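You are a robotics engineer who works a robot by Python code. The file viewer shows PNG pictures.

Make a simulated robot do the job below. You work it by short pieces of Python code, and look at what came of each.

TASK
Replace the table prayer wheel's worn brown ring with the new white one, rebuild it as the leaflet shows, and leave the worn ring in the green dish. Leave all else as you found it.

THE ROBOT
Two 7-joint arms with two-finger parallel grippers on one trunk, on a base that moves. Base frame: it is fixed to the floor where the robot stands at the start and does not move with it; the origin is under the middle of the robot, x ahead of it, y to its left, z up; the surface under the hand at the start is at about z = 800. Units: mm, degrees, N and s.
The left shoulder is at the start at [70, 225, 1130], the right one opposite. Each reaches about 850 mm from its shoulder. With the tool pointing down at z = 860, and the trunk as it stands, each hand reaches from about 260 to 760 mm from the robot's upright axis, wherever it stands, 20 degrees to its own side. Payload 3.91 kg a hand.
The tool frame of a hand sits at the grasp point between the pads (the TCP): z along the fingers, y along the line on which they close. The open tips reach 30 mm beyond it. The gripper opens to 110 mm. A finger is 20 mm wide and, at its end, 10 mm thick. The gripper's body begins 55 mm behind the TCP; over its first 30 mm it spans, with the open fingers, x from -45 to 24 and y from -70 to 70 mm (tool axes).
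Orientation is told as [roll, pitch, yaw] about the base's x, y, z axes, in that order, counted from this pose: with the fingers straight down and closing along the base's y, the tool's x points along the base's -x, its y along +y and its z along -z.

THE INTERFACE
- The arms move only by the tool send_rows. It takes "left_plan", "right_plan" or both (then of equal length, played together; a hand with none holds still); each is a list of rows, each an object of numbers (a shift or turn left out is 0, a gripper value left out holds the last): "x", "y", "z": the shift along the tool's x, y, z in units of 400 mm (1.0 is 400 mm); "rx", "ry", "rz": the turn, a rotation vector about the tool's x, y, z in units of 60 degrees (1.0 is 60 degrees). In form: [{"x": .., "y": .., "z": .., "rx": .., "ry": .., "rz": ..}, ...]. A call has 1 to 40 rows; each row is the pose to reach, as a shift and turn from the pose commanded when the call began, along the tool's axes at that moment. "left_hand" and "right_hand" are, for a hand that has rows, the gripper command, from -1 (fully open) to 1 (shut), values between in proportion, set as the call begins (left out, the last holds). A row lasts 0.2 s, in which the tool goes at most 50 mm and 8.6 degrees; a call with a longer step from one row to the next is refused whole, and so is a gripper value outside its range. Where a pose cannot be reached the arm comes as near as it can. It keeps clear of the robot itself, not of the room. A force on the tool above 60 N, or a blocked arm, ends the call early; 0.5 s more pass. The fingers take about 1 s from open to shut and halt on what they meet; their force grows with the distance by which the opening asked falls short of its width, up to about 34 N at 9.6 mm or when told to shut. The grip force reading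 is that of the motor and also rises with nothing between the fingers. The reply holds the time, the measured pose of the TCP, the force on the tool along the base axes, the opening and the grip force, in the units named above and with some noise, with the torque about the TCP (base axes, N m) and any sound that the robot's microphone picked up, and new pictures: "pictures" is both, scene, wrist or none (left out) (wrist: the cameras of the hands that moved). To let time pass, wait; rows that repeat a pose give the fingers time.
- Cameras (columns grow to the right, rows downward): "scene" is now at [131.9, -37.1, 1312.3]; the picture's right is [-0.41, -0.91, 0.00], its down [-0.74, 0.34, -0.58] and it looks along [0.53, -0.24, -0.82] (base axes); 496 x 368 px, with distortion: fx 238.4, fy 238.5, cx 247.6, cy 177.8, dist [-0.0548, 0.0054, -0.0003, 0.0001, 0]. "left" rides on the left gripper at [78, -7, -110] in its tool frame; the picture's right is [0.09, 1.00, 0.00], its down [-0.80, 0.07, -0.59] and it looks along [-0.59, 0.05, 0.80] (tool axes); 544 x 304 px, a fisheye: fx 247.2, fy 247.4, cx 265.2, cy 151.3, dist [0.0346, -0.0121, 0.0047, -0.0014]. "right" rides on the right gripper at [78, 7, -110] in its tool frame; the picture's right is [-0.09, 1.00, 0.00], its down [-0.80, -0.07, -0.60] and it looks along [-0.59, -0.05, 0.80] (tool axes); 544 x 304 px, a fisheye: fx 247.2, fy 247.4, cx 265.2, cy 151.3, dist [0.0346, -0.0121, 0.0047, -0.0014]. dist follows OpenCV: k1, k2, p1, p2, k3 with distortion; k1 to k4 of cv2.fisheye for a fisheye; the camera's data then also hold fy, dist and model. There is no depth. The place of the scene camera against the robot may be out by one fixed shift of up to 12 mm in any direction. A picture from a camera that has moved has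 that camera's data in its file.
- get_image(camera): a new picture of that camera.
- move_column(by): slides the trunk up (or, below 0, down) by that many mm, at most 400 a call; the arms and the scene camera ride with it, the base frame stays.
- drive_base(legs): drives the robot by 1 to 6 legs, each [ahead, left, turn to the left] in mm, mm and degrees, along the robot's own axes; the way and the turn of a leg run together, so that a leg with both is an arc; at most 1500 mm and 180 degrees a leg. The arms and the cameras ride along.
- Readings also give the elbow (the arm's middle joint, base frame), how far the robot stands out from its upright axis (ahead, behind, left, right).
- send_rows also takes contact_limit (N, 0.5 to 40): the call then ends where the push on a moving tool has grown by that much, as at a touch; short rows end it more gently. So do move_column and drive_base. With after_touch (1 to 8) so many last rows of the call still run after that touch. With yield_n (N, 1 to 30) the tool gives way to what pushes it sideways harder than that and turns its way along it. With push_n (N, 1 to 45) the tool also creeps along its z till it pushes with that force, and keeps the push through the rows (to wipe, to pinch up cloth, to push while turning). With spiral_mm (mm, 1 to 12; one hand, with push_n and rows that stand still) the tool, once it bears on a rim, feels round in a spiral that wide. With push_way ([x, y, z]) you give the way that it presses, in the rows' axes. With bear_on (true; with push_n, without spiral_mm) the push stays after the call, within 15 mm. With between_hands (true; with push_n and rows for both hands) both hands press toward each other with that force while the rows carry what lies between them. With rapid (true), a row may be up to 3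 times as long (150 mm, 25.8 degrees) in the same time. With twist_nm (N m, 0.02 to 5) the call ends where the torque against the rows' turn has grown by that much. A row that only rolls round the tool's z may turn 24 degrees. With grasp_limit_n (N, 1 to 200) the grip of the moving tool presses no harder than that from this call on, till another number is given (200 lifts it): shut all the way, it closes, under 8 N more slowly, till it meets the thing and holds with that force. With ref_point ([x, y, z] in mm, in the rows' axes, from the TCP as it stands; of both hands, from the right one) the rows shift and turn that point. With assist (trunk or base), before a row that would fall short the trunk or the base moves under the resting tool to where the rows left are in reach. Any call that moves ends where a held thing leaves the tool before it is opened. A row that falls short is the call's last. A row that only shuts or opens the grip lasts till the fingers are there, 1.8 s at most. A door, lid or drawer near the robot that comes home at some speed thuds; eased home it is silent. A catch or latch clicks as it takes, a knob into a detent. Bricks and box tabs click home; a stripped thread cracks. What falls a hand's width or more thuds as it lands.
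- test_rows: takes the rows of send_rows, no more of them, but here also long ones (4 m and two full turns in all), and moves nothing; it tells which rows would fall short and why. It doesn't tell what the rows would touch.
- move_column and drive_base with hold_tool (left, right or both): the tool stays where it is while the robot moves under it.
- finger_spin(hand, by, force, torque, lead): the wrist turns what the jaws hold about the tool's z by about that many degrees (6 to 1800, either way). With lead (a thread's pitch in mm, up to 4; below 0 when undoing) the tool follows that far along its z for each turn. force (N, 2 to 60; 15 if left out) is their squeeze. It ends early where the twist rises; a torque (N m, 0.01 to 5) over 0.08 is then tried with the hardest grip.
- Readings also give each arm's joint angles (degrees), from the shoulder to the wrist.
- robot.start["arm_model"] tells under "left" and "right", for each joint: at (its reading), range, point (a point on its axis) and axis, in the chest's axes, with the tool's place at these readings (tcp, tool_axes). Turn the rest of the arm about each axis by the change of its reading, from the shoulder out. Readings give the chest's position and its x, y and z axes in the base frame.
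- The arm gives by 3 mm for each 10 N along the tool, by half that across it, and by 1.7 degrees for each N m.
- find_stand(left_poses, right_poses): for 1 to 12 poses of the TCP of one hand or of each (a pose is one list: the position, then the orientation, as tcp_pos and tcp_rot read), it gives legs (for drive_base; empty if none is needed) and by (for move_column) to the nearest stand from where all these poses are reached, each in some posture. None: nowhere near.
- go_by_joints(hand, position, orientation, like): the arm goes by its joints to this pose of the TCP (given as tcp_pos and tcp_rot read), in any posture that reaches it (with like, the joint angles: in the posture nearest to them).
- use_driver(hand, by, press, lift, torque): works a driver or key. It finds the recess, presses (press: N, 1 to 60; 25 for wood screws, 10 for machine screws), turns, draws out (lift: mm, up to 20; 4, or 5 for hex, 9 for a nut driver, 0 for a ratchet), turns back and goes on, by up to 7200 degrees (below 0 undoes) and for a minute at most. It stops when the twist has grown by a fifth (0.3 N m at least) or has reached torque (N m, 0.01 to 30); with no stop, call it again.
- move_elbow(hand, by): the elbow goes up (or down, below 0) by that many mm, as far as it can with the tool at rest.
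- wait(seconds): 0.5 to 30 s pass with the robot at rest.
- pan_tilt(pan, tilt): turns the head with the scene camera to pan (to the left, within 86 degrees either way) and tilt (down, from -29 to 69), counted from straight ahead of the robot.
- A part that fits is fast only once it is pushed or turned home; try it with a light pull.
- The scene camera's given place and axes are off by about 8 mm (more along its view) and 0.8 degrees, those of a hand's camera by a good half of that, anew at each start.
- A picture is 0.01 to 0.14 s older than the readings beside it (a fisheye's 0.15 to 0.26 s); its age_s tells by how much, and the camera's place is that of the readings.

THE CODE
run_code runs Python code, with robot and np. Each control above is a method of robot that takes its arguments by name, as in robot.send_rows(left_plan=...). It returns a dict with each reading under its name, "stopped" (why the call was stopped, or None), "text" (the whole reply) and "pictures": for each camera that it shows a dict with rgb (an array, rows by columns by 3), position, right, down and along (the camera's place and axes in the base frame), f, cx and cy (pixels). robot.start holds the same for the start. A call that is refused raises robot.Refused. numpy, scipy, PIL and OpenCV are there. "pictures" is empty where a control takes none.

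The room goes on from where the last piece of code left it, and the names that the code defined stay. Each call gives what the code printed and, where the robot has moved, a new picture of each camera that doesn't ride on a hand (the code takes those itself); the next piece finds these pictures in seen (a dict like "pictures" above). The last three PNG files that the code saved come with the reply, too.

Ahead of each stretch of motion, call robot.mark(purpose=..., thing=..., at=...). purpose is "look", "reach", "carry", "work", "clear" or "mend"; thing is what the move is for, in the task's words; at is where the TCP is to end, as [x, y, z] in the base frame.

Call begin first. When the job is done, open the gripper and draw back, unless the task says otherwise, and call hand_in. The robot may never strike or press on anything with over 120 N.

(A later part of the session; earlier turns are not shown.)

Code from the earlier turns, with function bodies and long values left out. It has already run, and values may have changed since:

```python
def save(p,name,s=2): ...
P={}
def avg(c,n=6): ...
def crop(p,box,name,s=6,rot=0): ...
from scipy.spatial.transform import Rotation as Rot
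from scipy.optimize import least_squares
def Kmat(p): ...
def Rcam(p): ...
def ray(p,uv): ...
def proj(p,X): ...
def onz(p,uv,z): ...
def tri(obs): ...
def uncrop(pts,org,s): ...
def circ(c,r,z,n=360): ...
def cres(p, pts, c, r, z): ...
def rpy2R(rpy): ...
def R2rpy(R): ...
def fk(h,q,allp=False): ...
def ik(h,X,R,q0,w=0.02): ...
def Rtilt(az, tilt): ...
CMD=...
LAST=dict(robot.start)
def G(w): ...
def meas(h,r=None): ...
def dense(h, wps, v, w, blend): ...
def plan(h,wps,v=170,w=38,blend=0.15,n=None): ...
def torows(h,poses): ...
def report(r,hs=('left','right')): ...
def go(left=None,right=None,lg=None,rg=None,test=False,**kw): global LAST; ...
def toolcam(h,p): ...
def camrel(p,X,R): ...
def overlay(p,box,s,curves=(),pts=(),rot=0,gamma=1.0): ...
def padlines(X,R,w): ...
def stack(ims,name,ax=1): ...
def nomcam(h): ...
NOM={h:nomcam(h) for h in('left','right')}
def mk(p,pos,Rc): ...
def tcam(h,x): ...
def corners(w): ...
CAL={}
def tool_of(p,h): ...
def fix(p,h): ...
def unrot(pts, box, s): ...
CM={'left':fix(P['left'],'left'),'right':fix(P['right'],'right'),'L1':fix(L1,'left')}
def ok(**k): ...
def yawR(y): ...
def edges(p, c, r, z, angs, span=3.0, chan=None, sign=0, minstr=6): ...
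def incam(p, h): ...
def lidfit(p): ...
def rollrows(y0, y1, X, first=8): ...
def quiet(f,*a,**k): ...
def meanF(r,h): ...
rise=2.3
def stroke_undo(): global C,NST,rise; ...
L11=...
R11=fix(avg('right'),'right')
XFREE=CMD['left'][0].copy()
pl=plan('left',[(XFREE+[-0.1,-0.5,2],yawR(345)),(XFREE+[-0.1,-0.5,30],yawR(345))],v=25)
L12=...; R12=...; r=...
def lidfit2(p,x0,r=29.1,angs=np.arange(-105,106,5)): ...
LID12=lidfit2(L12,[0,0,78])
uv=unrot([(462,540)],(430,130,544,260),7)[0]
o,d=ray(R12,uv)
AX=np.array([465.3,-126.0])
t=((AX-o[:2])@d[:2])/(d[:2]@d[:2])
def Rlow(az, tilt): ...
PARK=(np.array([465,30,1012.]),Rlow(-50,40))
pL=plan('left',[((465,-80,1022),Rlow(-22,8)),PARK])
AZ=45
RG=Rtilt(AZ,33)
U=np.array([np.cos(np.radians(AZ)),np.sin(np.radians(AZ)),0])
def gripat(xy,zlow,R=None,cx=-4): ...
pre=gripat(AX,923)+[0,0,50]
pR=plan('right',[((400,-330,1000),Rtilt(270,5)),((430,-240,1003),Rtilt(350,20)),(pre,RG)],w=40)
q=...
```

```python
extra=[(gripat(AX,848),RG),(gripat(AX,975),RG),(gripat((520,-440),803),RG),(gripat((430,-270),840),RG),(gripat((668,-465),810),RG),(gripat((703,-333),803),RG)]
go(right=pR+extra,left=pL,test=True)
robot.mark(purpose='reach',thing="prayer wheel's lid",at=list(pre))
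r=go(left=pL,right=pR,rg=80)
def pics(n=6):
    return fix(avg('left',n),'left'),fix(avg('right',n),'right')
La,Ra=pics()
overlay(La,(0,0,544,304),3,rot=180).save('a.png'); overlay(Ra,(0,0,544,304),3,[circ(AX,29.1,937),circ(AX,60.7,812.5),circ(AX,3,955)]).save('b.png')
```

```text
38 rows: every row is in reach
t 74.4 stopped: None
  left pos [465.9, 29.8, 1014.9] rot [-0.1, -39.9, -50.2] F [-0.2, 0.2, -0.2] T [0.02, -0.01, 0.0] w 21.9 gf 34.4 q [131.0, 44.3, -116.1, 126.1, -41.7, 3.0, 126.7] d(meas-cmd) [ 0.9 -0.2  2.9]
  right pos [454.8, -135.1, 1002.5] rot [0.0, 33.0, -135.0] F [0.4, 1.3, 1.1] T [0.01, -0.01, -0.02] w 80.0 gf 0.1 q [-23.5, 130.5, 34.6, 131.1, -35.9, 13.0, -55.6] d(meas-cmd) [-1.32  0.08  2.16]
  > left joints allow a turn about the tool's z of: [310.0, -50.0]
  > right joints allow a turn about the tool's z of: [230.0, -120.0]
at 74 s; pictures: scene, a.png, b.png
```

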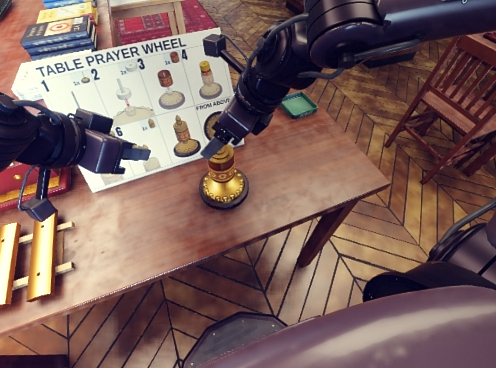

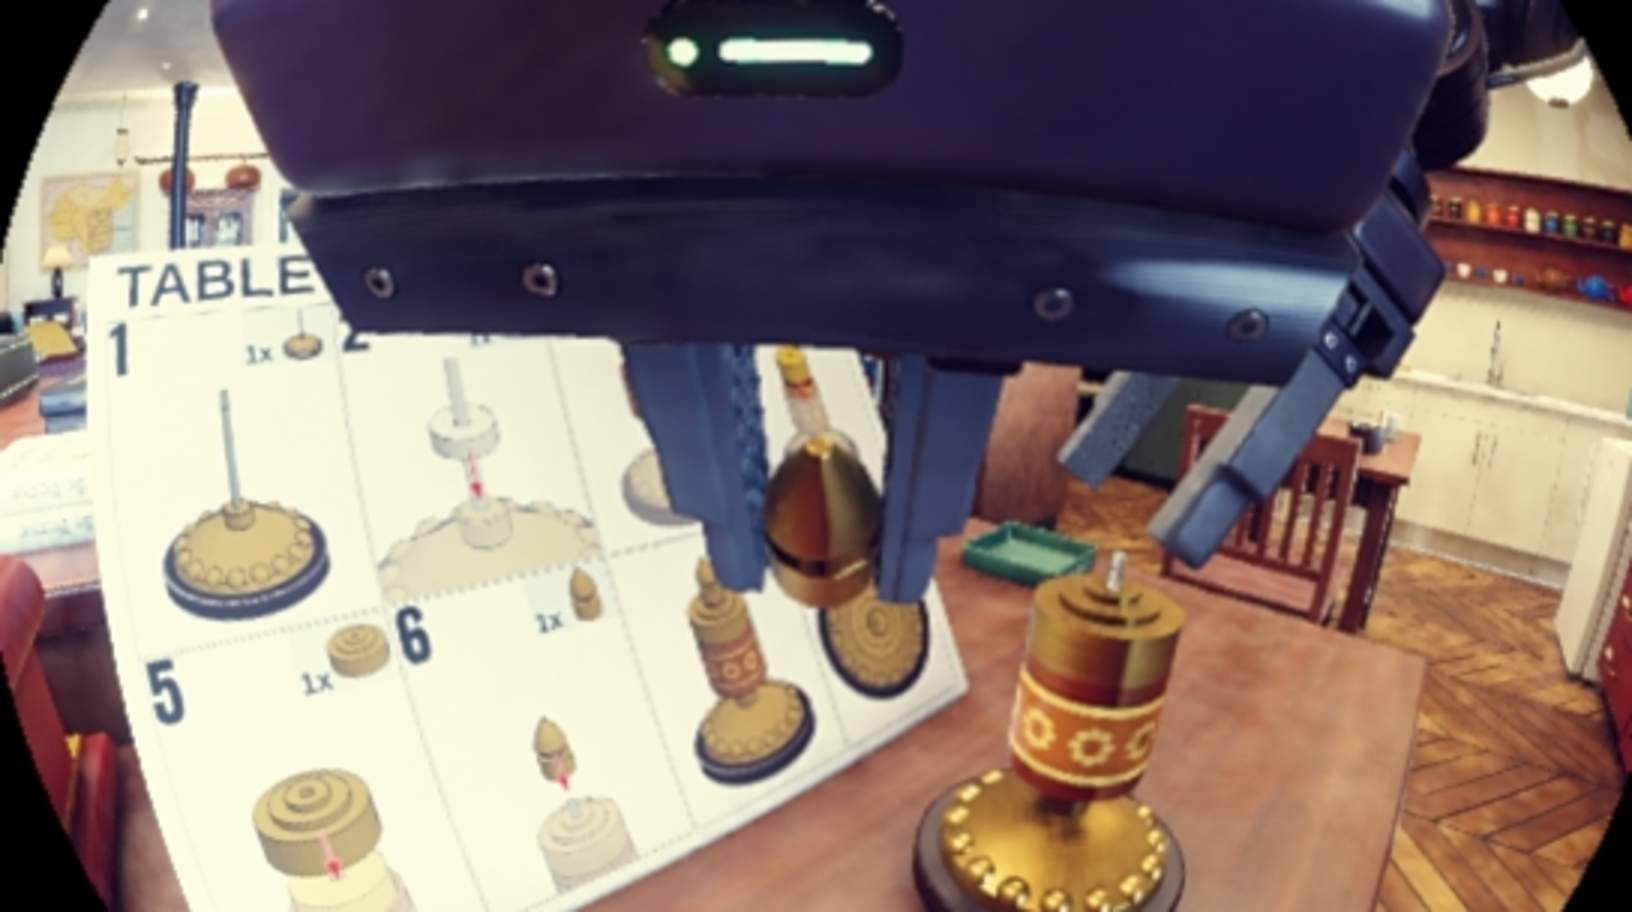

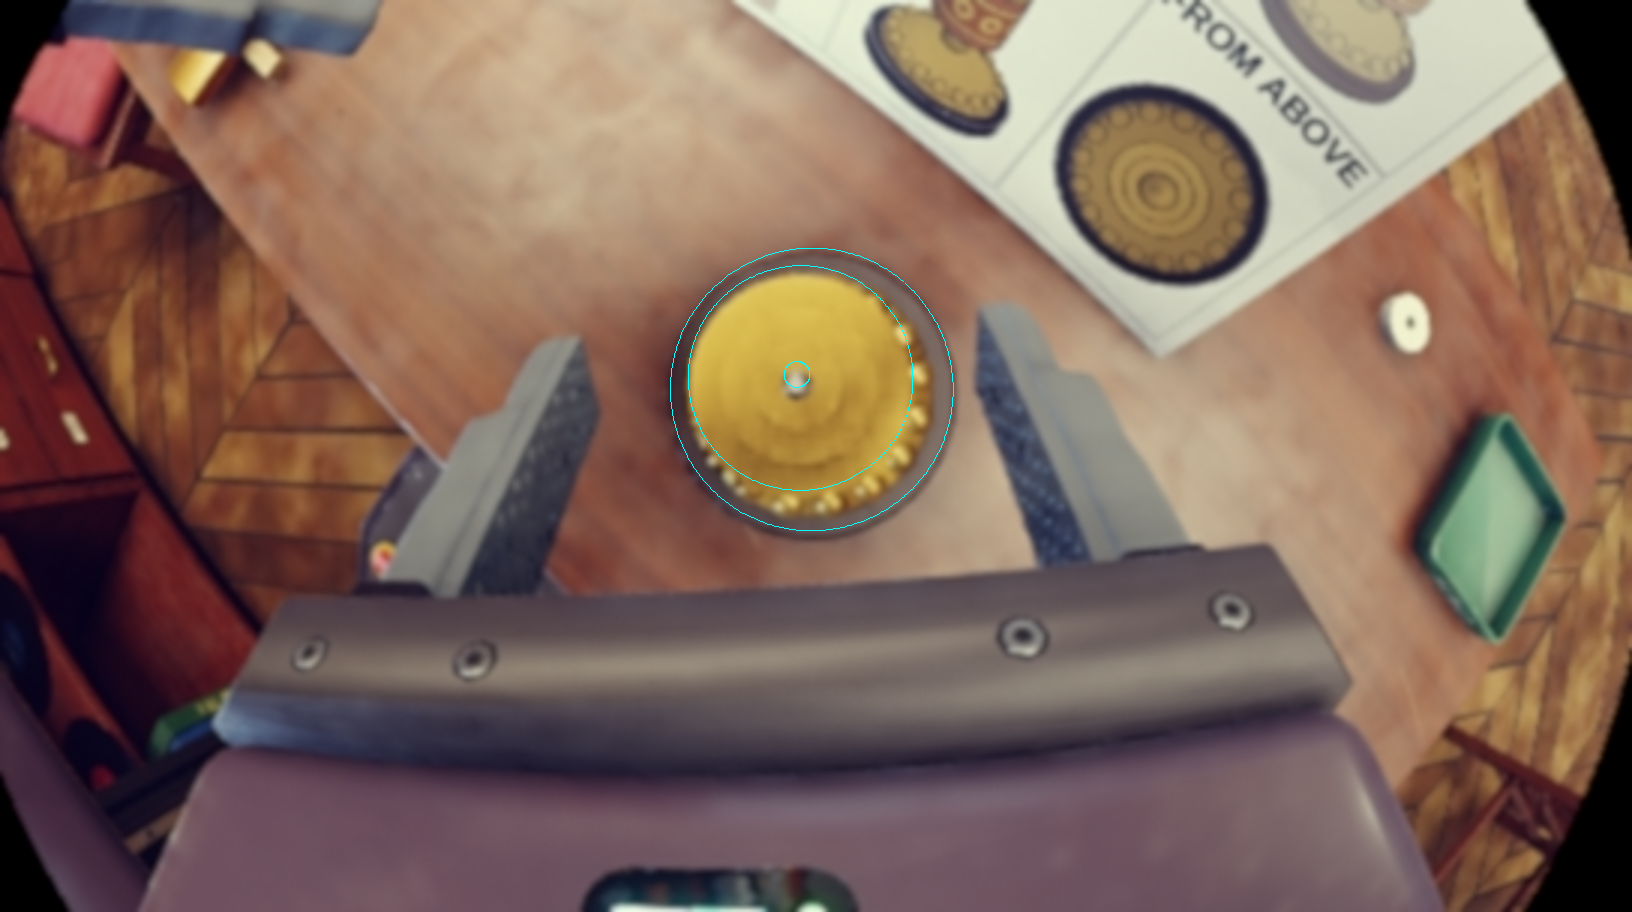

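```python
TIL=33
RH=Rtilt(0,TIL)   # tool axes in the level hand frame (u ahead, v left, z up; origin TCP)
def hcam(p):
    x=CAL['right']; q=mk(p,RH@(NOM['right'][0]+x[:3]),RH@Rot.from_rotvec(np.radians(x[3:])).as_matrix()@NOM['right'][1]); return q
print('camera in hand frame',hcam(Ra)['position'])
overlay(hcam(Ra),(160,85,380,200),7,padlines(np.zeros(3),RH,80)).save('a.png')
X,R=meas('right')
overlay(La,(130,0,270,170),8,[circ(AX,29.1,937),circ(AX,29.1,917),circ(AX,28,862),circ(AX,60.7,812.5),circ(AX,3,955)]+padlines(X,R,80),rot=180).save('b.png')
```

```text
camera in hand frame [  6.47  -9.24 125.49]
at 74 s; pictures: a.png, b.png
```

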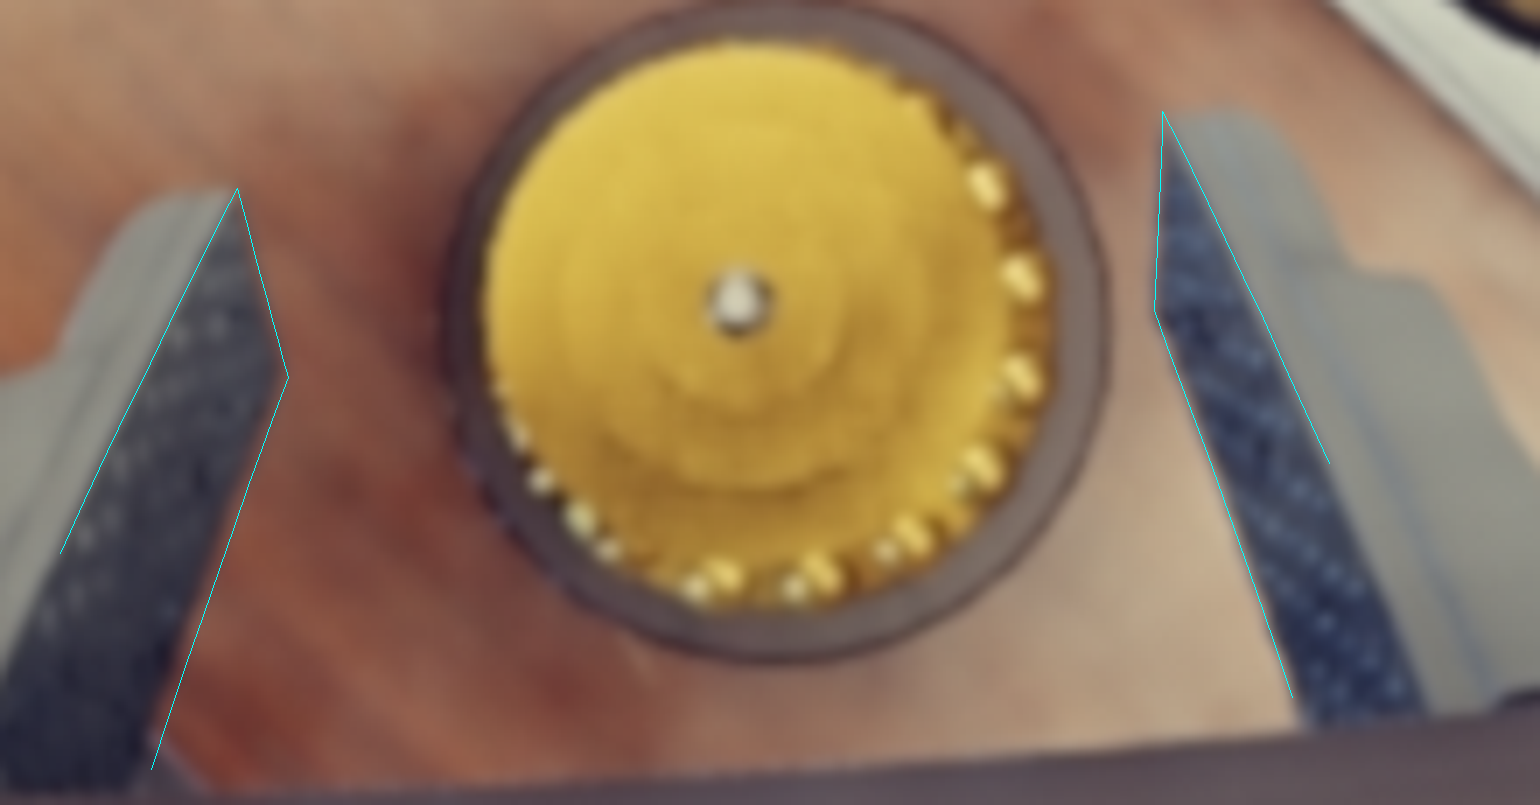

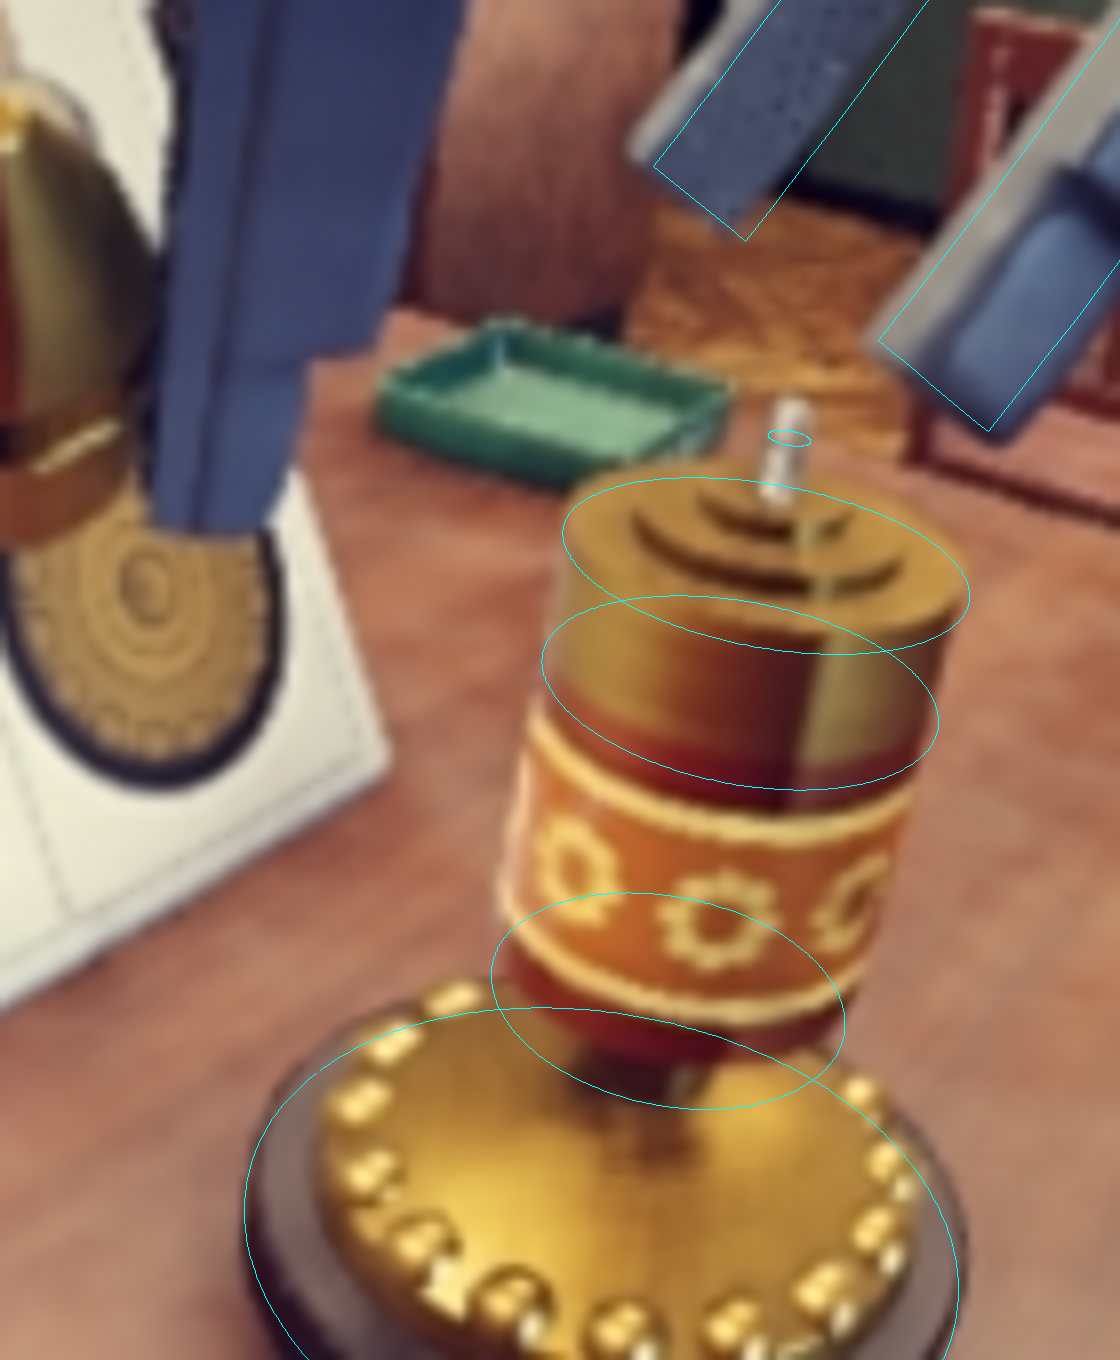

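```python
def fitc(q,x0,r,angs,span=3,fixz=False,fixr=True,chan=None,sign=0,minstr=6,its=3):
    x=np.array(list(x0)+[r],float)
    for it in range(its):
        pts=edges(q,x[:2],x[3],x[2],angs,span=span if it==0 else min(span,2.5),chan=chan,sign=sign,minstr=minstr)
        free=[0,1]+([] if fixz else [2])+([] if fixr else [3])
        def f(y):
            z=x.copy(); z[free]=y; return cres(q,pts,z[:2],z[3],z[2])
        s=least_squares(f,x[free],loss='soft_l1',f_scale=0.2); x[free]=s.x
    return x,len(pts),float(np.median(np.abs(s.fun)))
Ha=hcam(Ra)
tip=onz(Ha,uncrop([(738,302)],(160,85),7)[0],957-1002.5); print('tip',tip)
print('base',fitc(Ha,[11,0,812.5-1002.5],61.5,np.arange(0,360,6),span=4,fixz=True,fixr=False))
print('lid',fitc(Ha,[11,0,938-1002.5],29.1,np.arange(-30,130,5),span=4,fixz=True,fixr=False))
def h2w(d,az=None):
    az=AZ if az is None else az
    return Rot.from_euler('z',az,degrees=True).apply(np.array(d,float))
XLID=CMD['right'][0]+h2w([tip[0]-13,tip[1],-50]); print(XLID)
r=go(right=plan('right',[(XLID+[0,0,25],RG),(XLID,RG,50)],v=80))
Lb,Rb=pics()
X,R=meas('right')
stack([overlay(Lb,(130,20,260,150),6,padlines(X,R,80),rot=180),overlay(hcam(Rb),(180,50,360,200),5,[circ((13,0),29.1,938-X[2])])],'a.png')
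```

```text
tip [ 11.88  -1.7  -45.5 ]
base (array([  11.25,   -1.29, -190.  ,   62.5 ]), 60, 0.10000467601627568)
lid (array([ 11.43,  -1.97, -64.5 ,  29.54]), 32, 0.1000756424140562)
[ 456.53 -137.17  950.34]
t 76.0 stopped: None
  right pos [455.6, -136.4, 952.1] rot [0.0, 33.0, -135.0] F [-1.1, 0.6, -0.1] T [0.0, -0.03, 0.0] w 80.0 gf 0.1 q [-30.5, 131.2, 31.2, 131.5, -31.1, 5.2, -59.1] d(meas-cmd) [-0.93  0.77  1.76]
  > right joints allow a turn about the tool's z of: [240.0, -120.0]
at 76 s; pictures: scene, a.png
```

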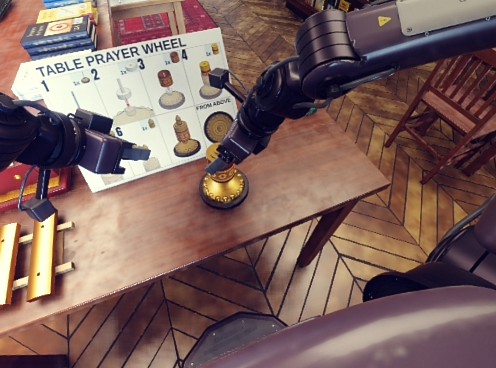

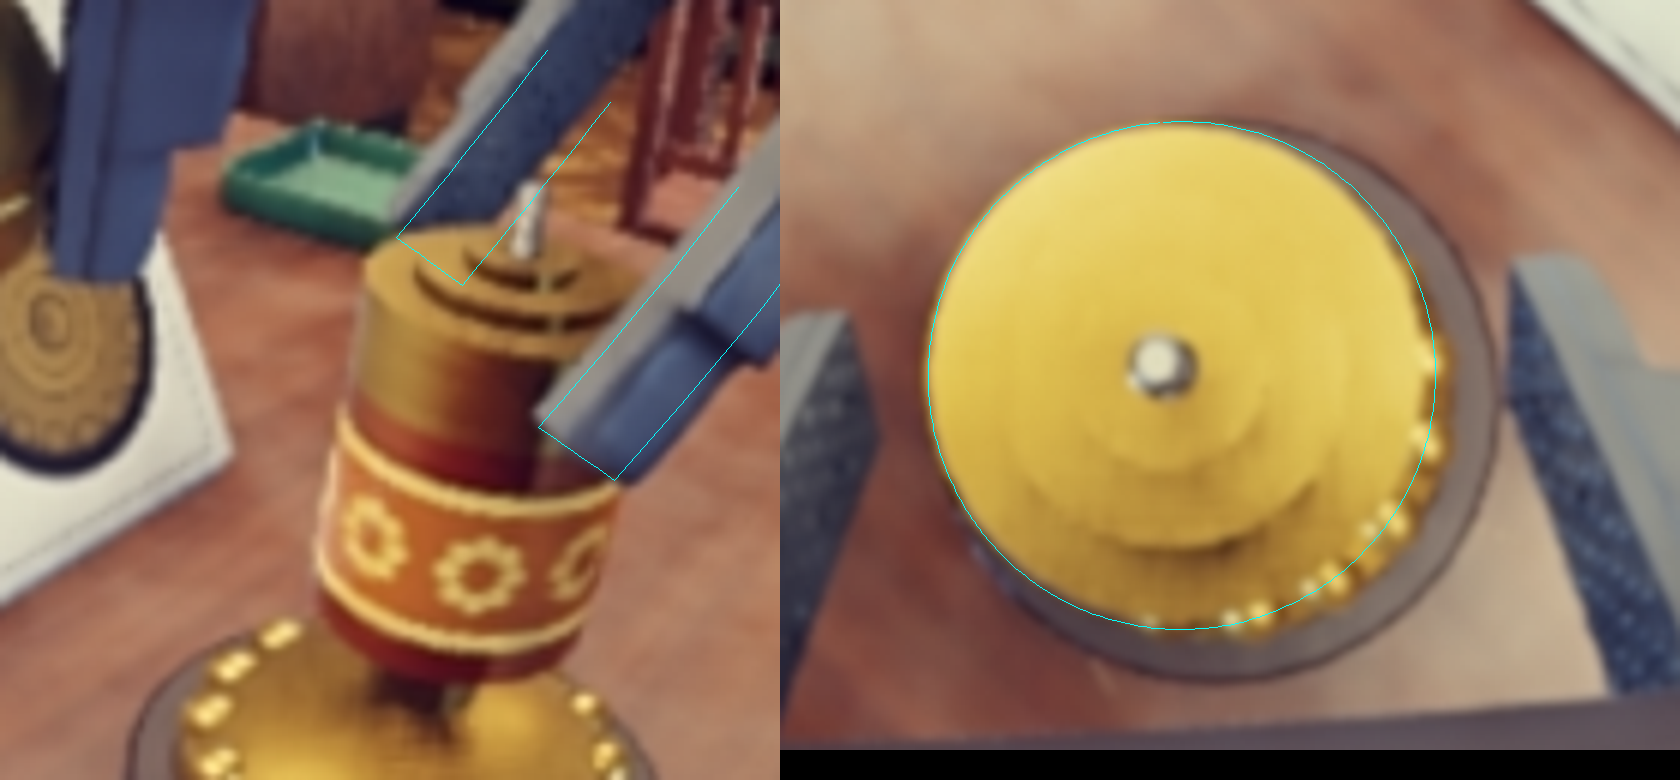

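```python
tip=onz(hcam(Rb),uncrop([(377,362)],(180,50),5)[0],957-952.3); print('tip',tip)
XLID=CMD['right'][0]+h2w([0,tip[1]*0.8,0])
r=go(right=[(XLID,RG)],rg=0)
Lc,Rc=pics()
robot.mark(purpose='carry',thing="prayer wheel's lid",at=list(gripat((520,-440),803)))
r=go(right=plan('right',[(XLID+[0,0,42],RG)],v=30),contact_limit=8)
Ld,Rd=pics()
stack([overlay(Lc,(130,20,260,170),6,rot=180),overlay(Ld,(130,20,260,170),6,rot=180)],'a.png')
stack([overlay(Rc,(190,50,350,200),5),overlay(Rd,(190,50,350,200),5)],'b.png')
```

```text
tip [13.47  0.76  4.7 ]
t 77.4 stopped: None
  right pos [455.5, -136.1, 951.8] rot [-0.2, 32.9, -135.2] F [-0.1, -0.4, -0.3] T [0.0, -0.02, -0.02] w 56.7 gf 33.6 q [-31.5, 130.6, 32.3, 131.4, -32.0, 5.0, -59.1] d(meas-cmd) [-0.6   0.64  1.46]
  > right joints allow a turn about the tool's z of: [240.0, -120.0]
t 79.8 stopped: None
  right pos [454.4, -135.0, 994.4] rot [-0.1, 32.9, -135.2] F [0.8, -0.2, -1.9] T [-0.05, -0.01, -0.02] w 56.7 gf 33.8 q [-25.0, 130.0, 34.4, 131.2, -35.7, 11.8, -56.5] d(meas-cmd) [-1.7   1.74  2.06]
  > right joints allow a turn about the tool's z of: [230.0, -120.0]
at 80 s; pictures: scene, a.png, b.png
```

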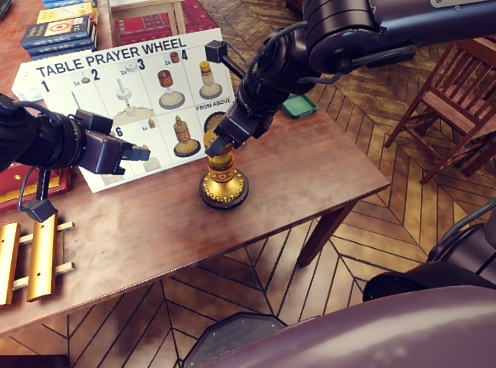

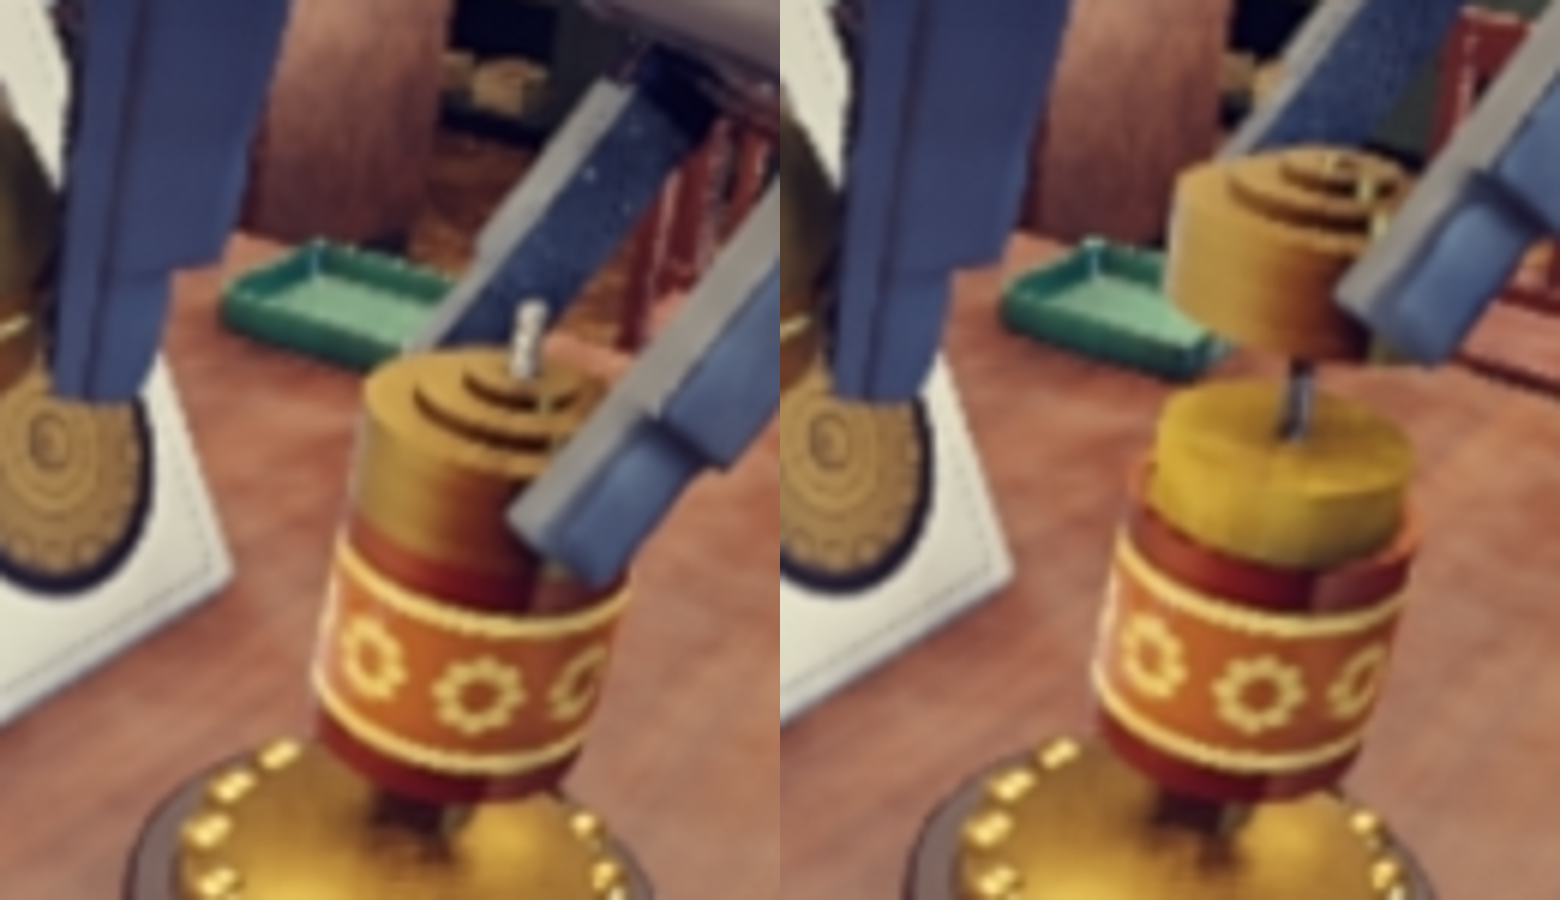

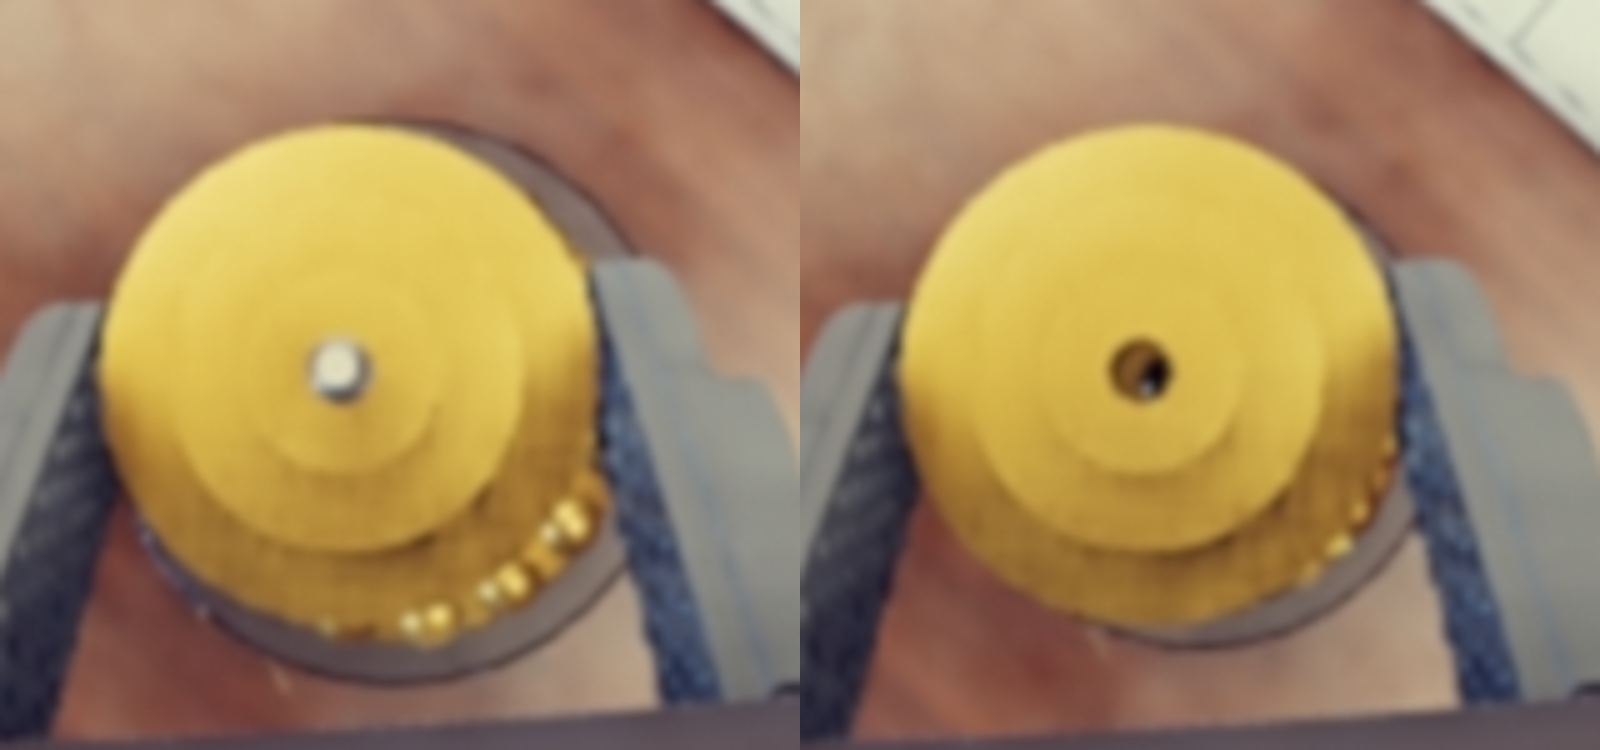

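```python
full=(0,0,544,304)
print('leaflet corner',tri([(Ra,uncrop([(1159,357)],(0,0),3)[0]),(La,unrot([(969,692)],full,3)[0]),(CM['right'],(339,178.3)),(CM['L1'],unrot([(1114,583)],full,3)[0])]))
print('ring top',tri([(Ra,uncrop([(1410,322)],(0,0),3)[0]),(CM['L1'],unrot([(1266,441)],full,3)[0]),(P['scene'],(256.8,109.6))]))
print('table corner',tri([(La,unrot([(1424,659)],full,3)[0]),(CM['right'],(112.3,23.5))]))
X,R=meas('right')
overlay(La,(130,0,270,100),9,[circ(AX,61.5,814.5),circ(AX,61.5,802.5)],rot=180).save('a.png')
overlay(CM['right'],(370,60,470,160),9,[circ(AX+[1,0],61.5,812),circ(AX+[1,0],61.5,800)],rot=180).save('b.png')
overlay(Ld,(130,20,260,170),8,[circ(AX+[0.5,0],28.5,920.5),circ(AX+[0.5,0],24,935),circ(AX+[0.5,0],28.5,869)],rot=180).save('c.png')
```

```text
leaflet corner (array([ 585.06, -238.41,  802.24]), [2.1, 1.0, 3.0, 2.8])
ring top (array([ 702.82, -334.51,  806.73]), [5.1, 4.2, 8.1])
table corner (array([ 304.49, -533.77,  800.42]), [1.2, 1.2])
at 80 s; pictures: a.png, b.png, c.png
```

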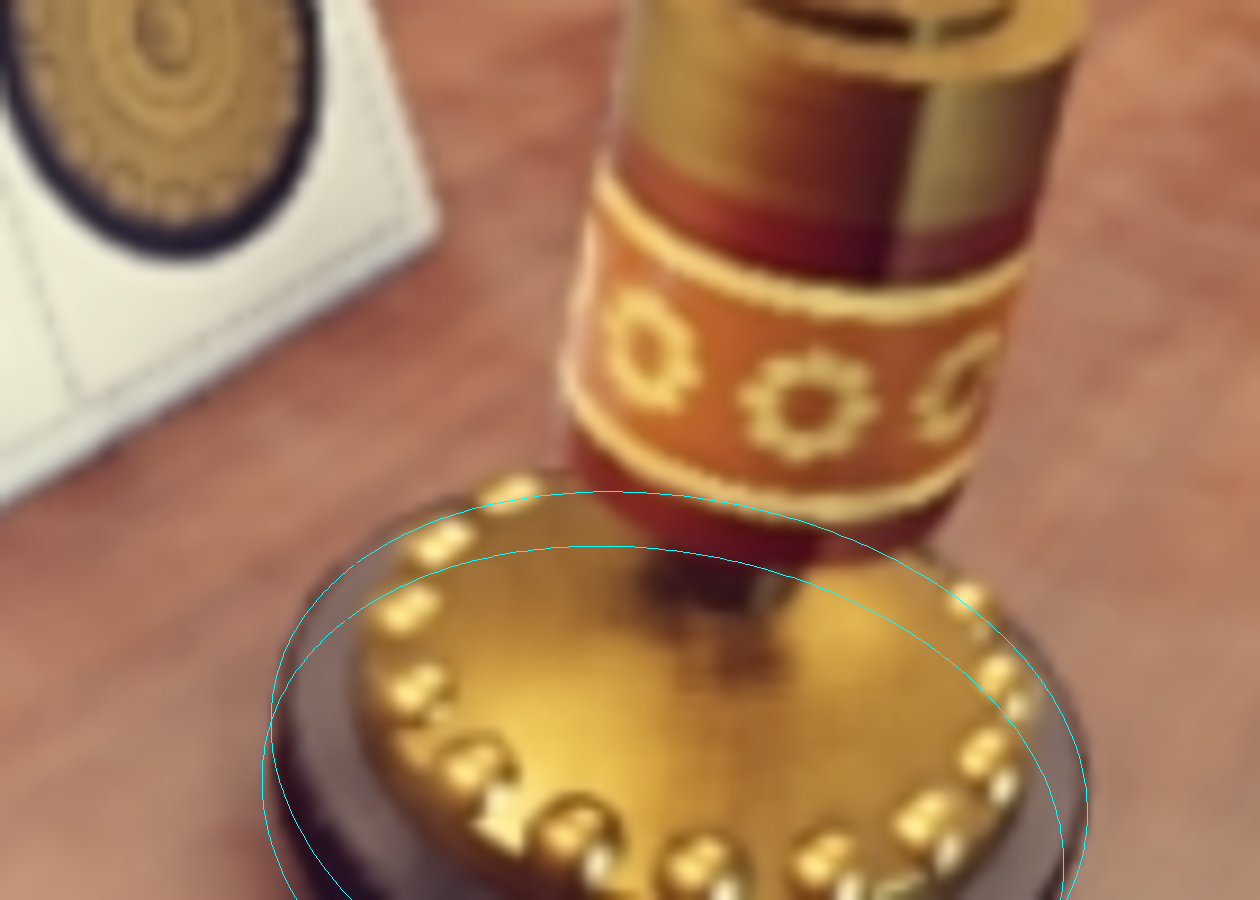

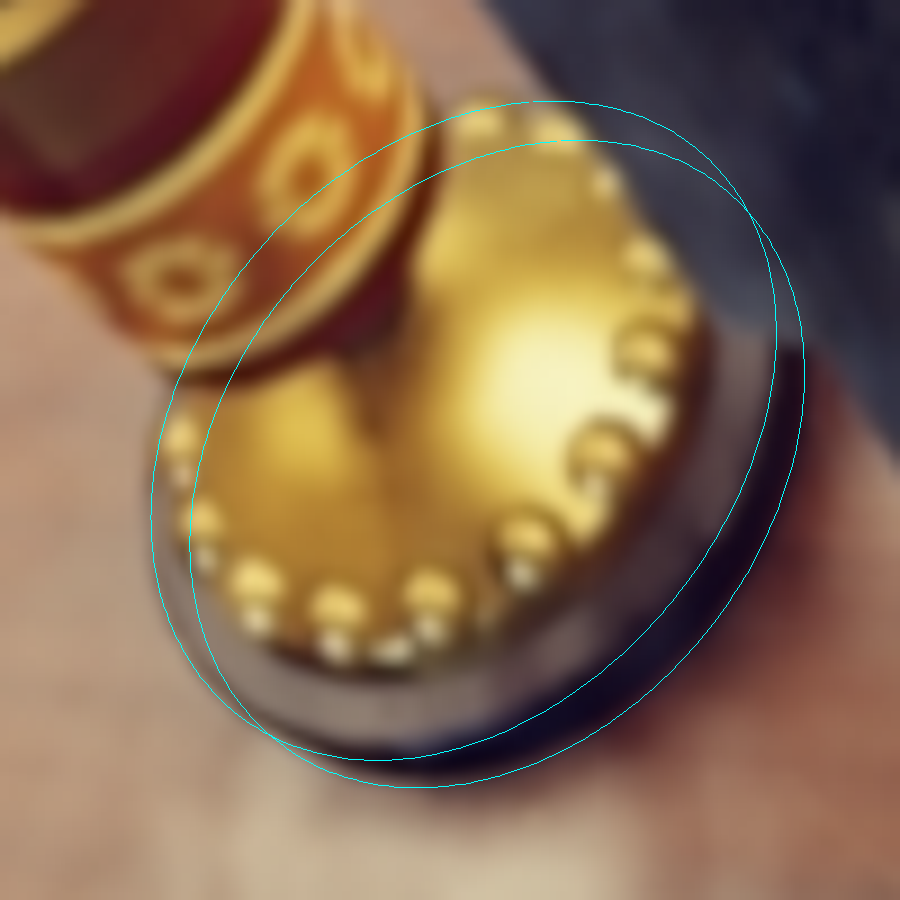

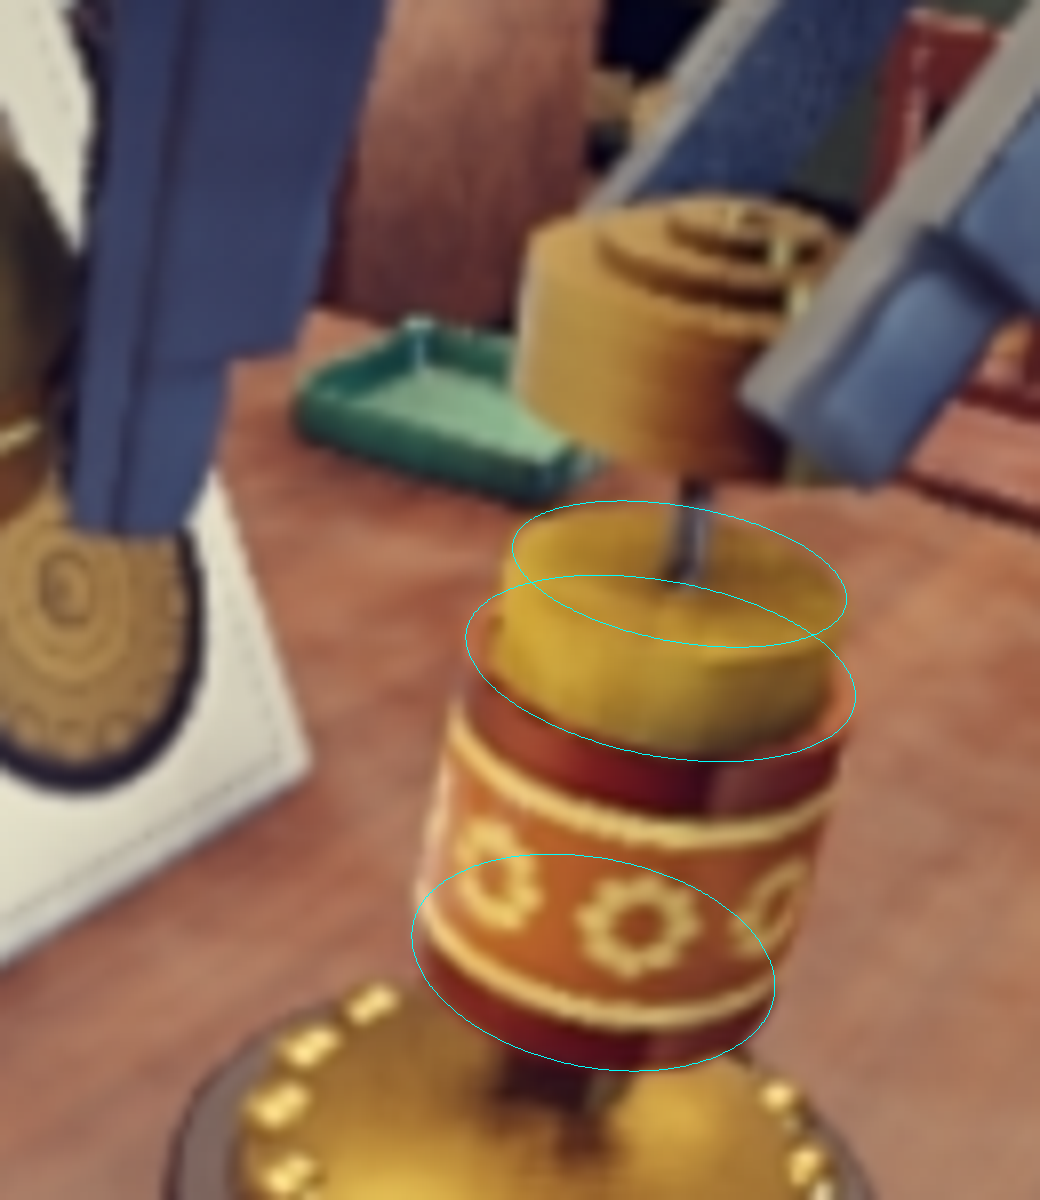

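```python
OFF={'right':np.array([-1.1,0.8,1.9]),'left':np.array([1.3,-0.5,2.5])}
def touch(h,d,v=10,lim=3,**kw):
    X0,R=CMD[h]; d=np.array(d,float); n=max(1,int(np.ceil(np.linalg.norm(d)/(v*0.2))))
    r=go(**{h:[(X0+d*(k+1)/n,R) for k in range(n)]},contact_limit=lim,**kw)
    if r['stopped']:
        m=meas(h,r)[0]-OFF[h]; F=np.array(r[h+'_contact_force']); m=m-F*0.25
        u=d/np.linalg.norm(d); CMD[h]=(X0+u*((m-X0)@u),R)
    return r
def station(xy,z): return np.r_[np.array(xy)-13*U[:2],z]
SLID=station((520,-440),832.3)
pl=plan('right',[(XLID+[0,0,62],RG),(np.r_[XLID[:2]+[15,-90],1005],RG),(SLID+[0,15,60],RG),(SLID+[0,0,25],RG,110),(SLID+[0,0,7],RG,50)],v=200)
if ok(right=pl):
    r=go(right=pl)
    r=touch('right',[0,0,-14])
    print(CMD['right'][0])
    Le,Re=pics(3)
    overlay(Re,full,2).save('a.png')
```

```text
15 rows: every row is in reach
t 83.5 stopped: None
  right pos [510.5, -447.9, 840.5] rot [-0.2, 32.9, -135.2] F [-0.8, 0.2, -1.1] T [0.0, 0.0, -0.02] w 56.7 gf 33.9 q [-33.9, 107.2, 6.8, 91.5, -29.9, 29.3, -111.8] d(meas-cmd) [-0.31  1.29  1.2 ]
  > right joints allow a turn about the tool's z of: [290.0, -100.0]
t 85.5 stopped: stopped in row 7 (right hand): the force on the tool changed by as much as was asked; the commanded pose now lies on the row's line, as far along as the tool got
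  right pos [508.8, -448.6, 831.8] rot [-0.2, 32.9, -135.2] F [-0.4, 0.6, -1.2] T [0.01, 0.0, -0.01] w 56.7 gf 33.9 q [-35.5, 107.1, 7.0, 91.4, -28.6, 28.9, -111.8] d(meas-cmd) [0. 0. 0.]
  > right joints allow a turn about the tool's z of: [290.0, -100.0]
  > stopped in row 7 (right hand): the force on the tool changed by as much as was asked; the commanded pose now lies on the row's line, as far along as the tool got
[ 510.81 -449.19  830.2 ]
at 85 s; pictures: scene, a.png
```

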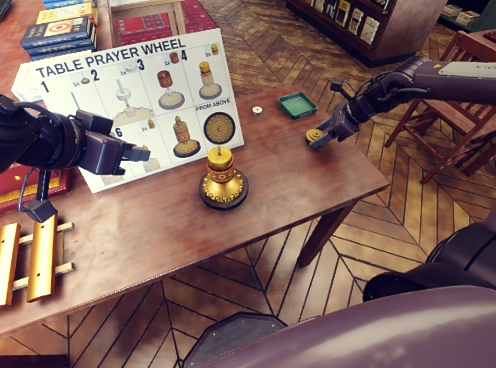

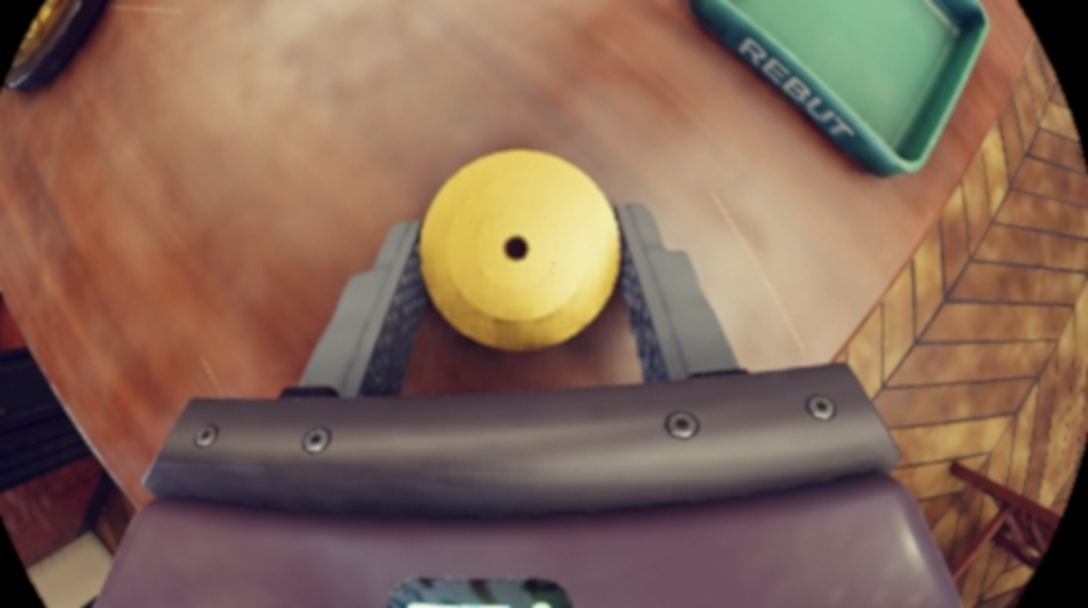

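```python
SLID=CMD['right'][0].copy()
robot.mark(purpose='clear',thing="prayer wheel's lid",at=list(SLID+[0,0,40]))
r=go(right=[CMD['right']],rg=76)
XROLL=XLID+h2w([2.2,0,-1.2])
robot.mark(purpose='reach',thing="prayer wheel's yellow roll",at=list(XROLL))
pl=plan('right',[(SLID+[0,0,45],RG,130),(XROLL+[-5,-110,40],RG),(XROLL+h2w([-8,0,40]),RG),(XROLL+[0,0,15],RG,90),(XROLL,RG,50)],v=200)
if ok(right=pl):
    r=go(right=pl)
    Lf,Rf=pics()
    X,R=meas('right'); Hf=hcam(Rf)
    print('roll',fitc(Hf,[11,0,932.3-X[2]],24,np.arange(0,360,6),span=4,fixz=True,fixr=False))
    print('base',fitc(Hf,[11,0,812.5-X[2]],62.5,np.arange(0,360,6),span=3,fixz=True,fixr=False))
    stack([overlay(Lf,(130,20,260,150),6,padlines(X,R,76),rot=180),overlay(Hf,(180,50,360,200),5,[circ((11,0),24,932.3-X[2]),circ((11,0),3,957-X[2])])],'a.png')
```

```text
t 86.4 stopped: None
  right pos [509.1, -448.9, 831.8] rot [-0.3, 32.9, -135.3] F [0.2, 0.3, 0.2] T [0.02, 0.0, 0.02] w 75.7 gf 0.0 q [-35.7, 107.3, 7.2, 91.2, -28.5, 29.1, -111.7] d(meas-cmd) [-1.71  0.29  1.6 ]
  > left_mean force: [-0.02, -0.07, -0.96]
  > right_mean force: [-0.07, 0.12, 0.03]
  > right joints allow a turn about the tool's z of: [290.0, -100.0]
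16 rows: every row is in reach
t 90.6 stopped: None
  right pos [456.5, -133.4, 950.2] rot [-0.2, 33.1, -134.8] F [-0.7, -0.3, 0.3] T [-0.02, 0.0, 0.0] w 75.7 gf 0.0 q [-31.0, 132.3, 30.7, 131.2, -29.8, 5.1, -58.9] d(meas-cmd) [-1.15  1.79  1.06]
  > right joints allow a turn about the tool's z of: [240.0, -120.0]
roll (array([ 11.18,  -0.76, -17.9 ,  24.93]), 60, 0.23086522425338957)
base (array([  10.44,   -1.18, -137.7 ,   62.26]), 60, 0.20886286603793797)
at 91 s; pictures: scene, a.png
```

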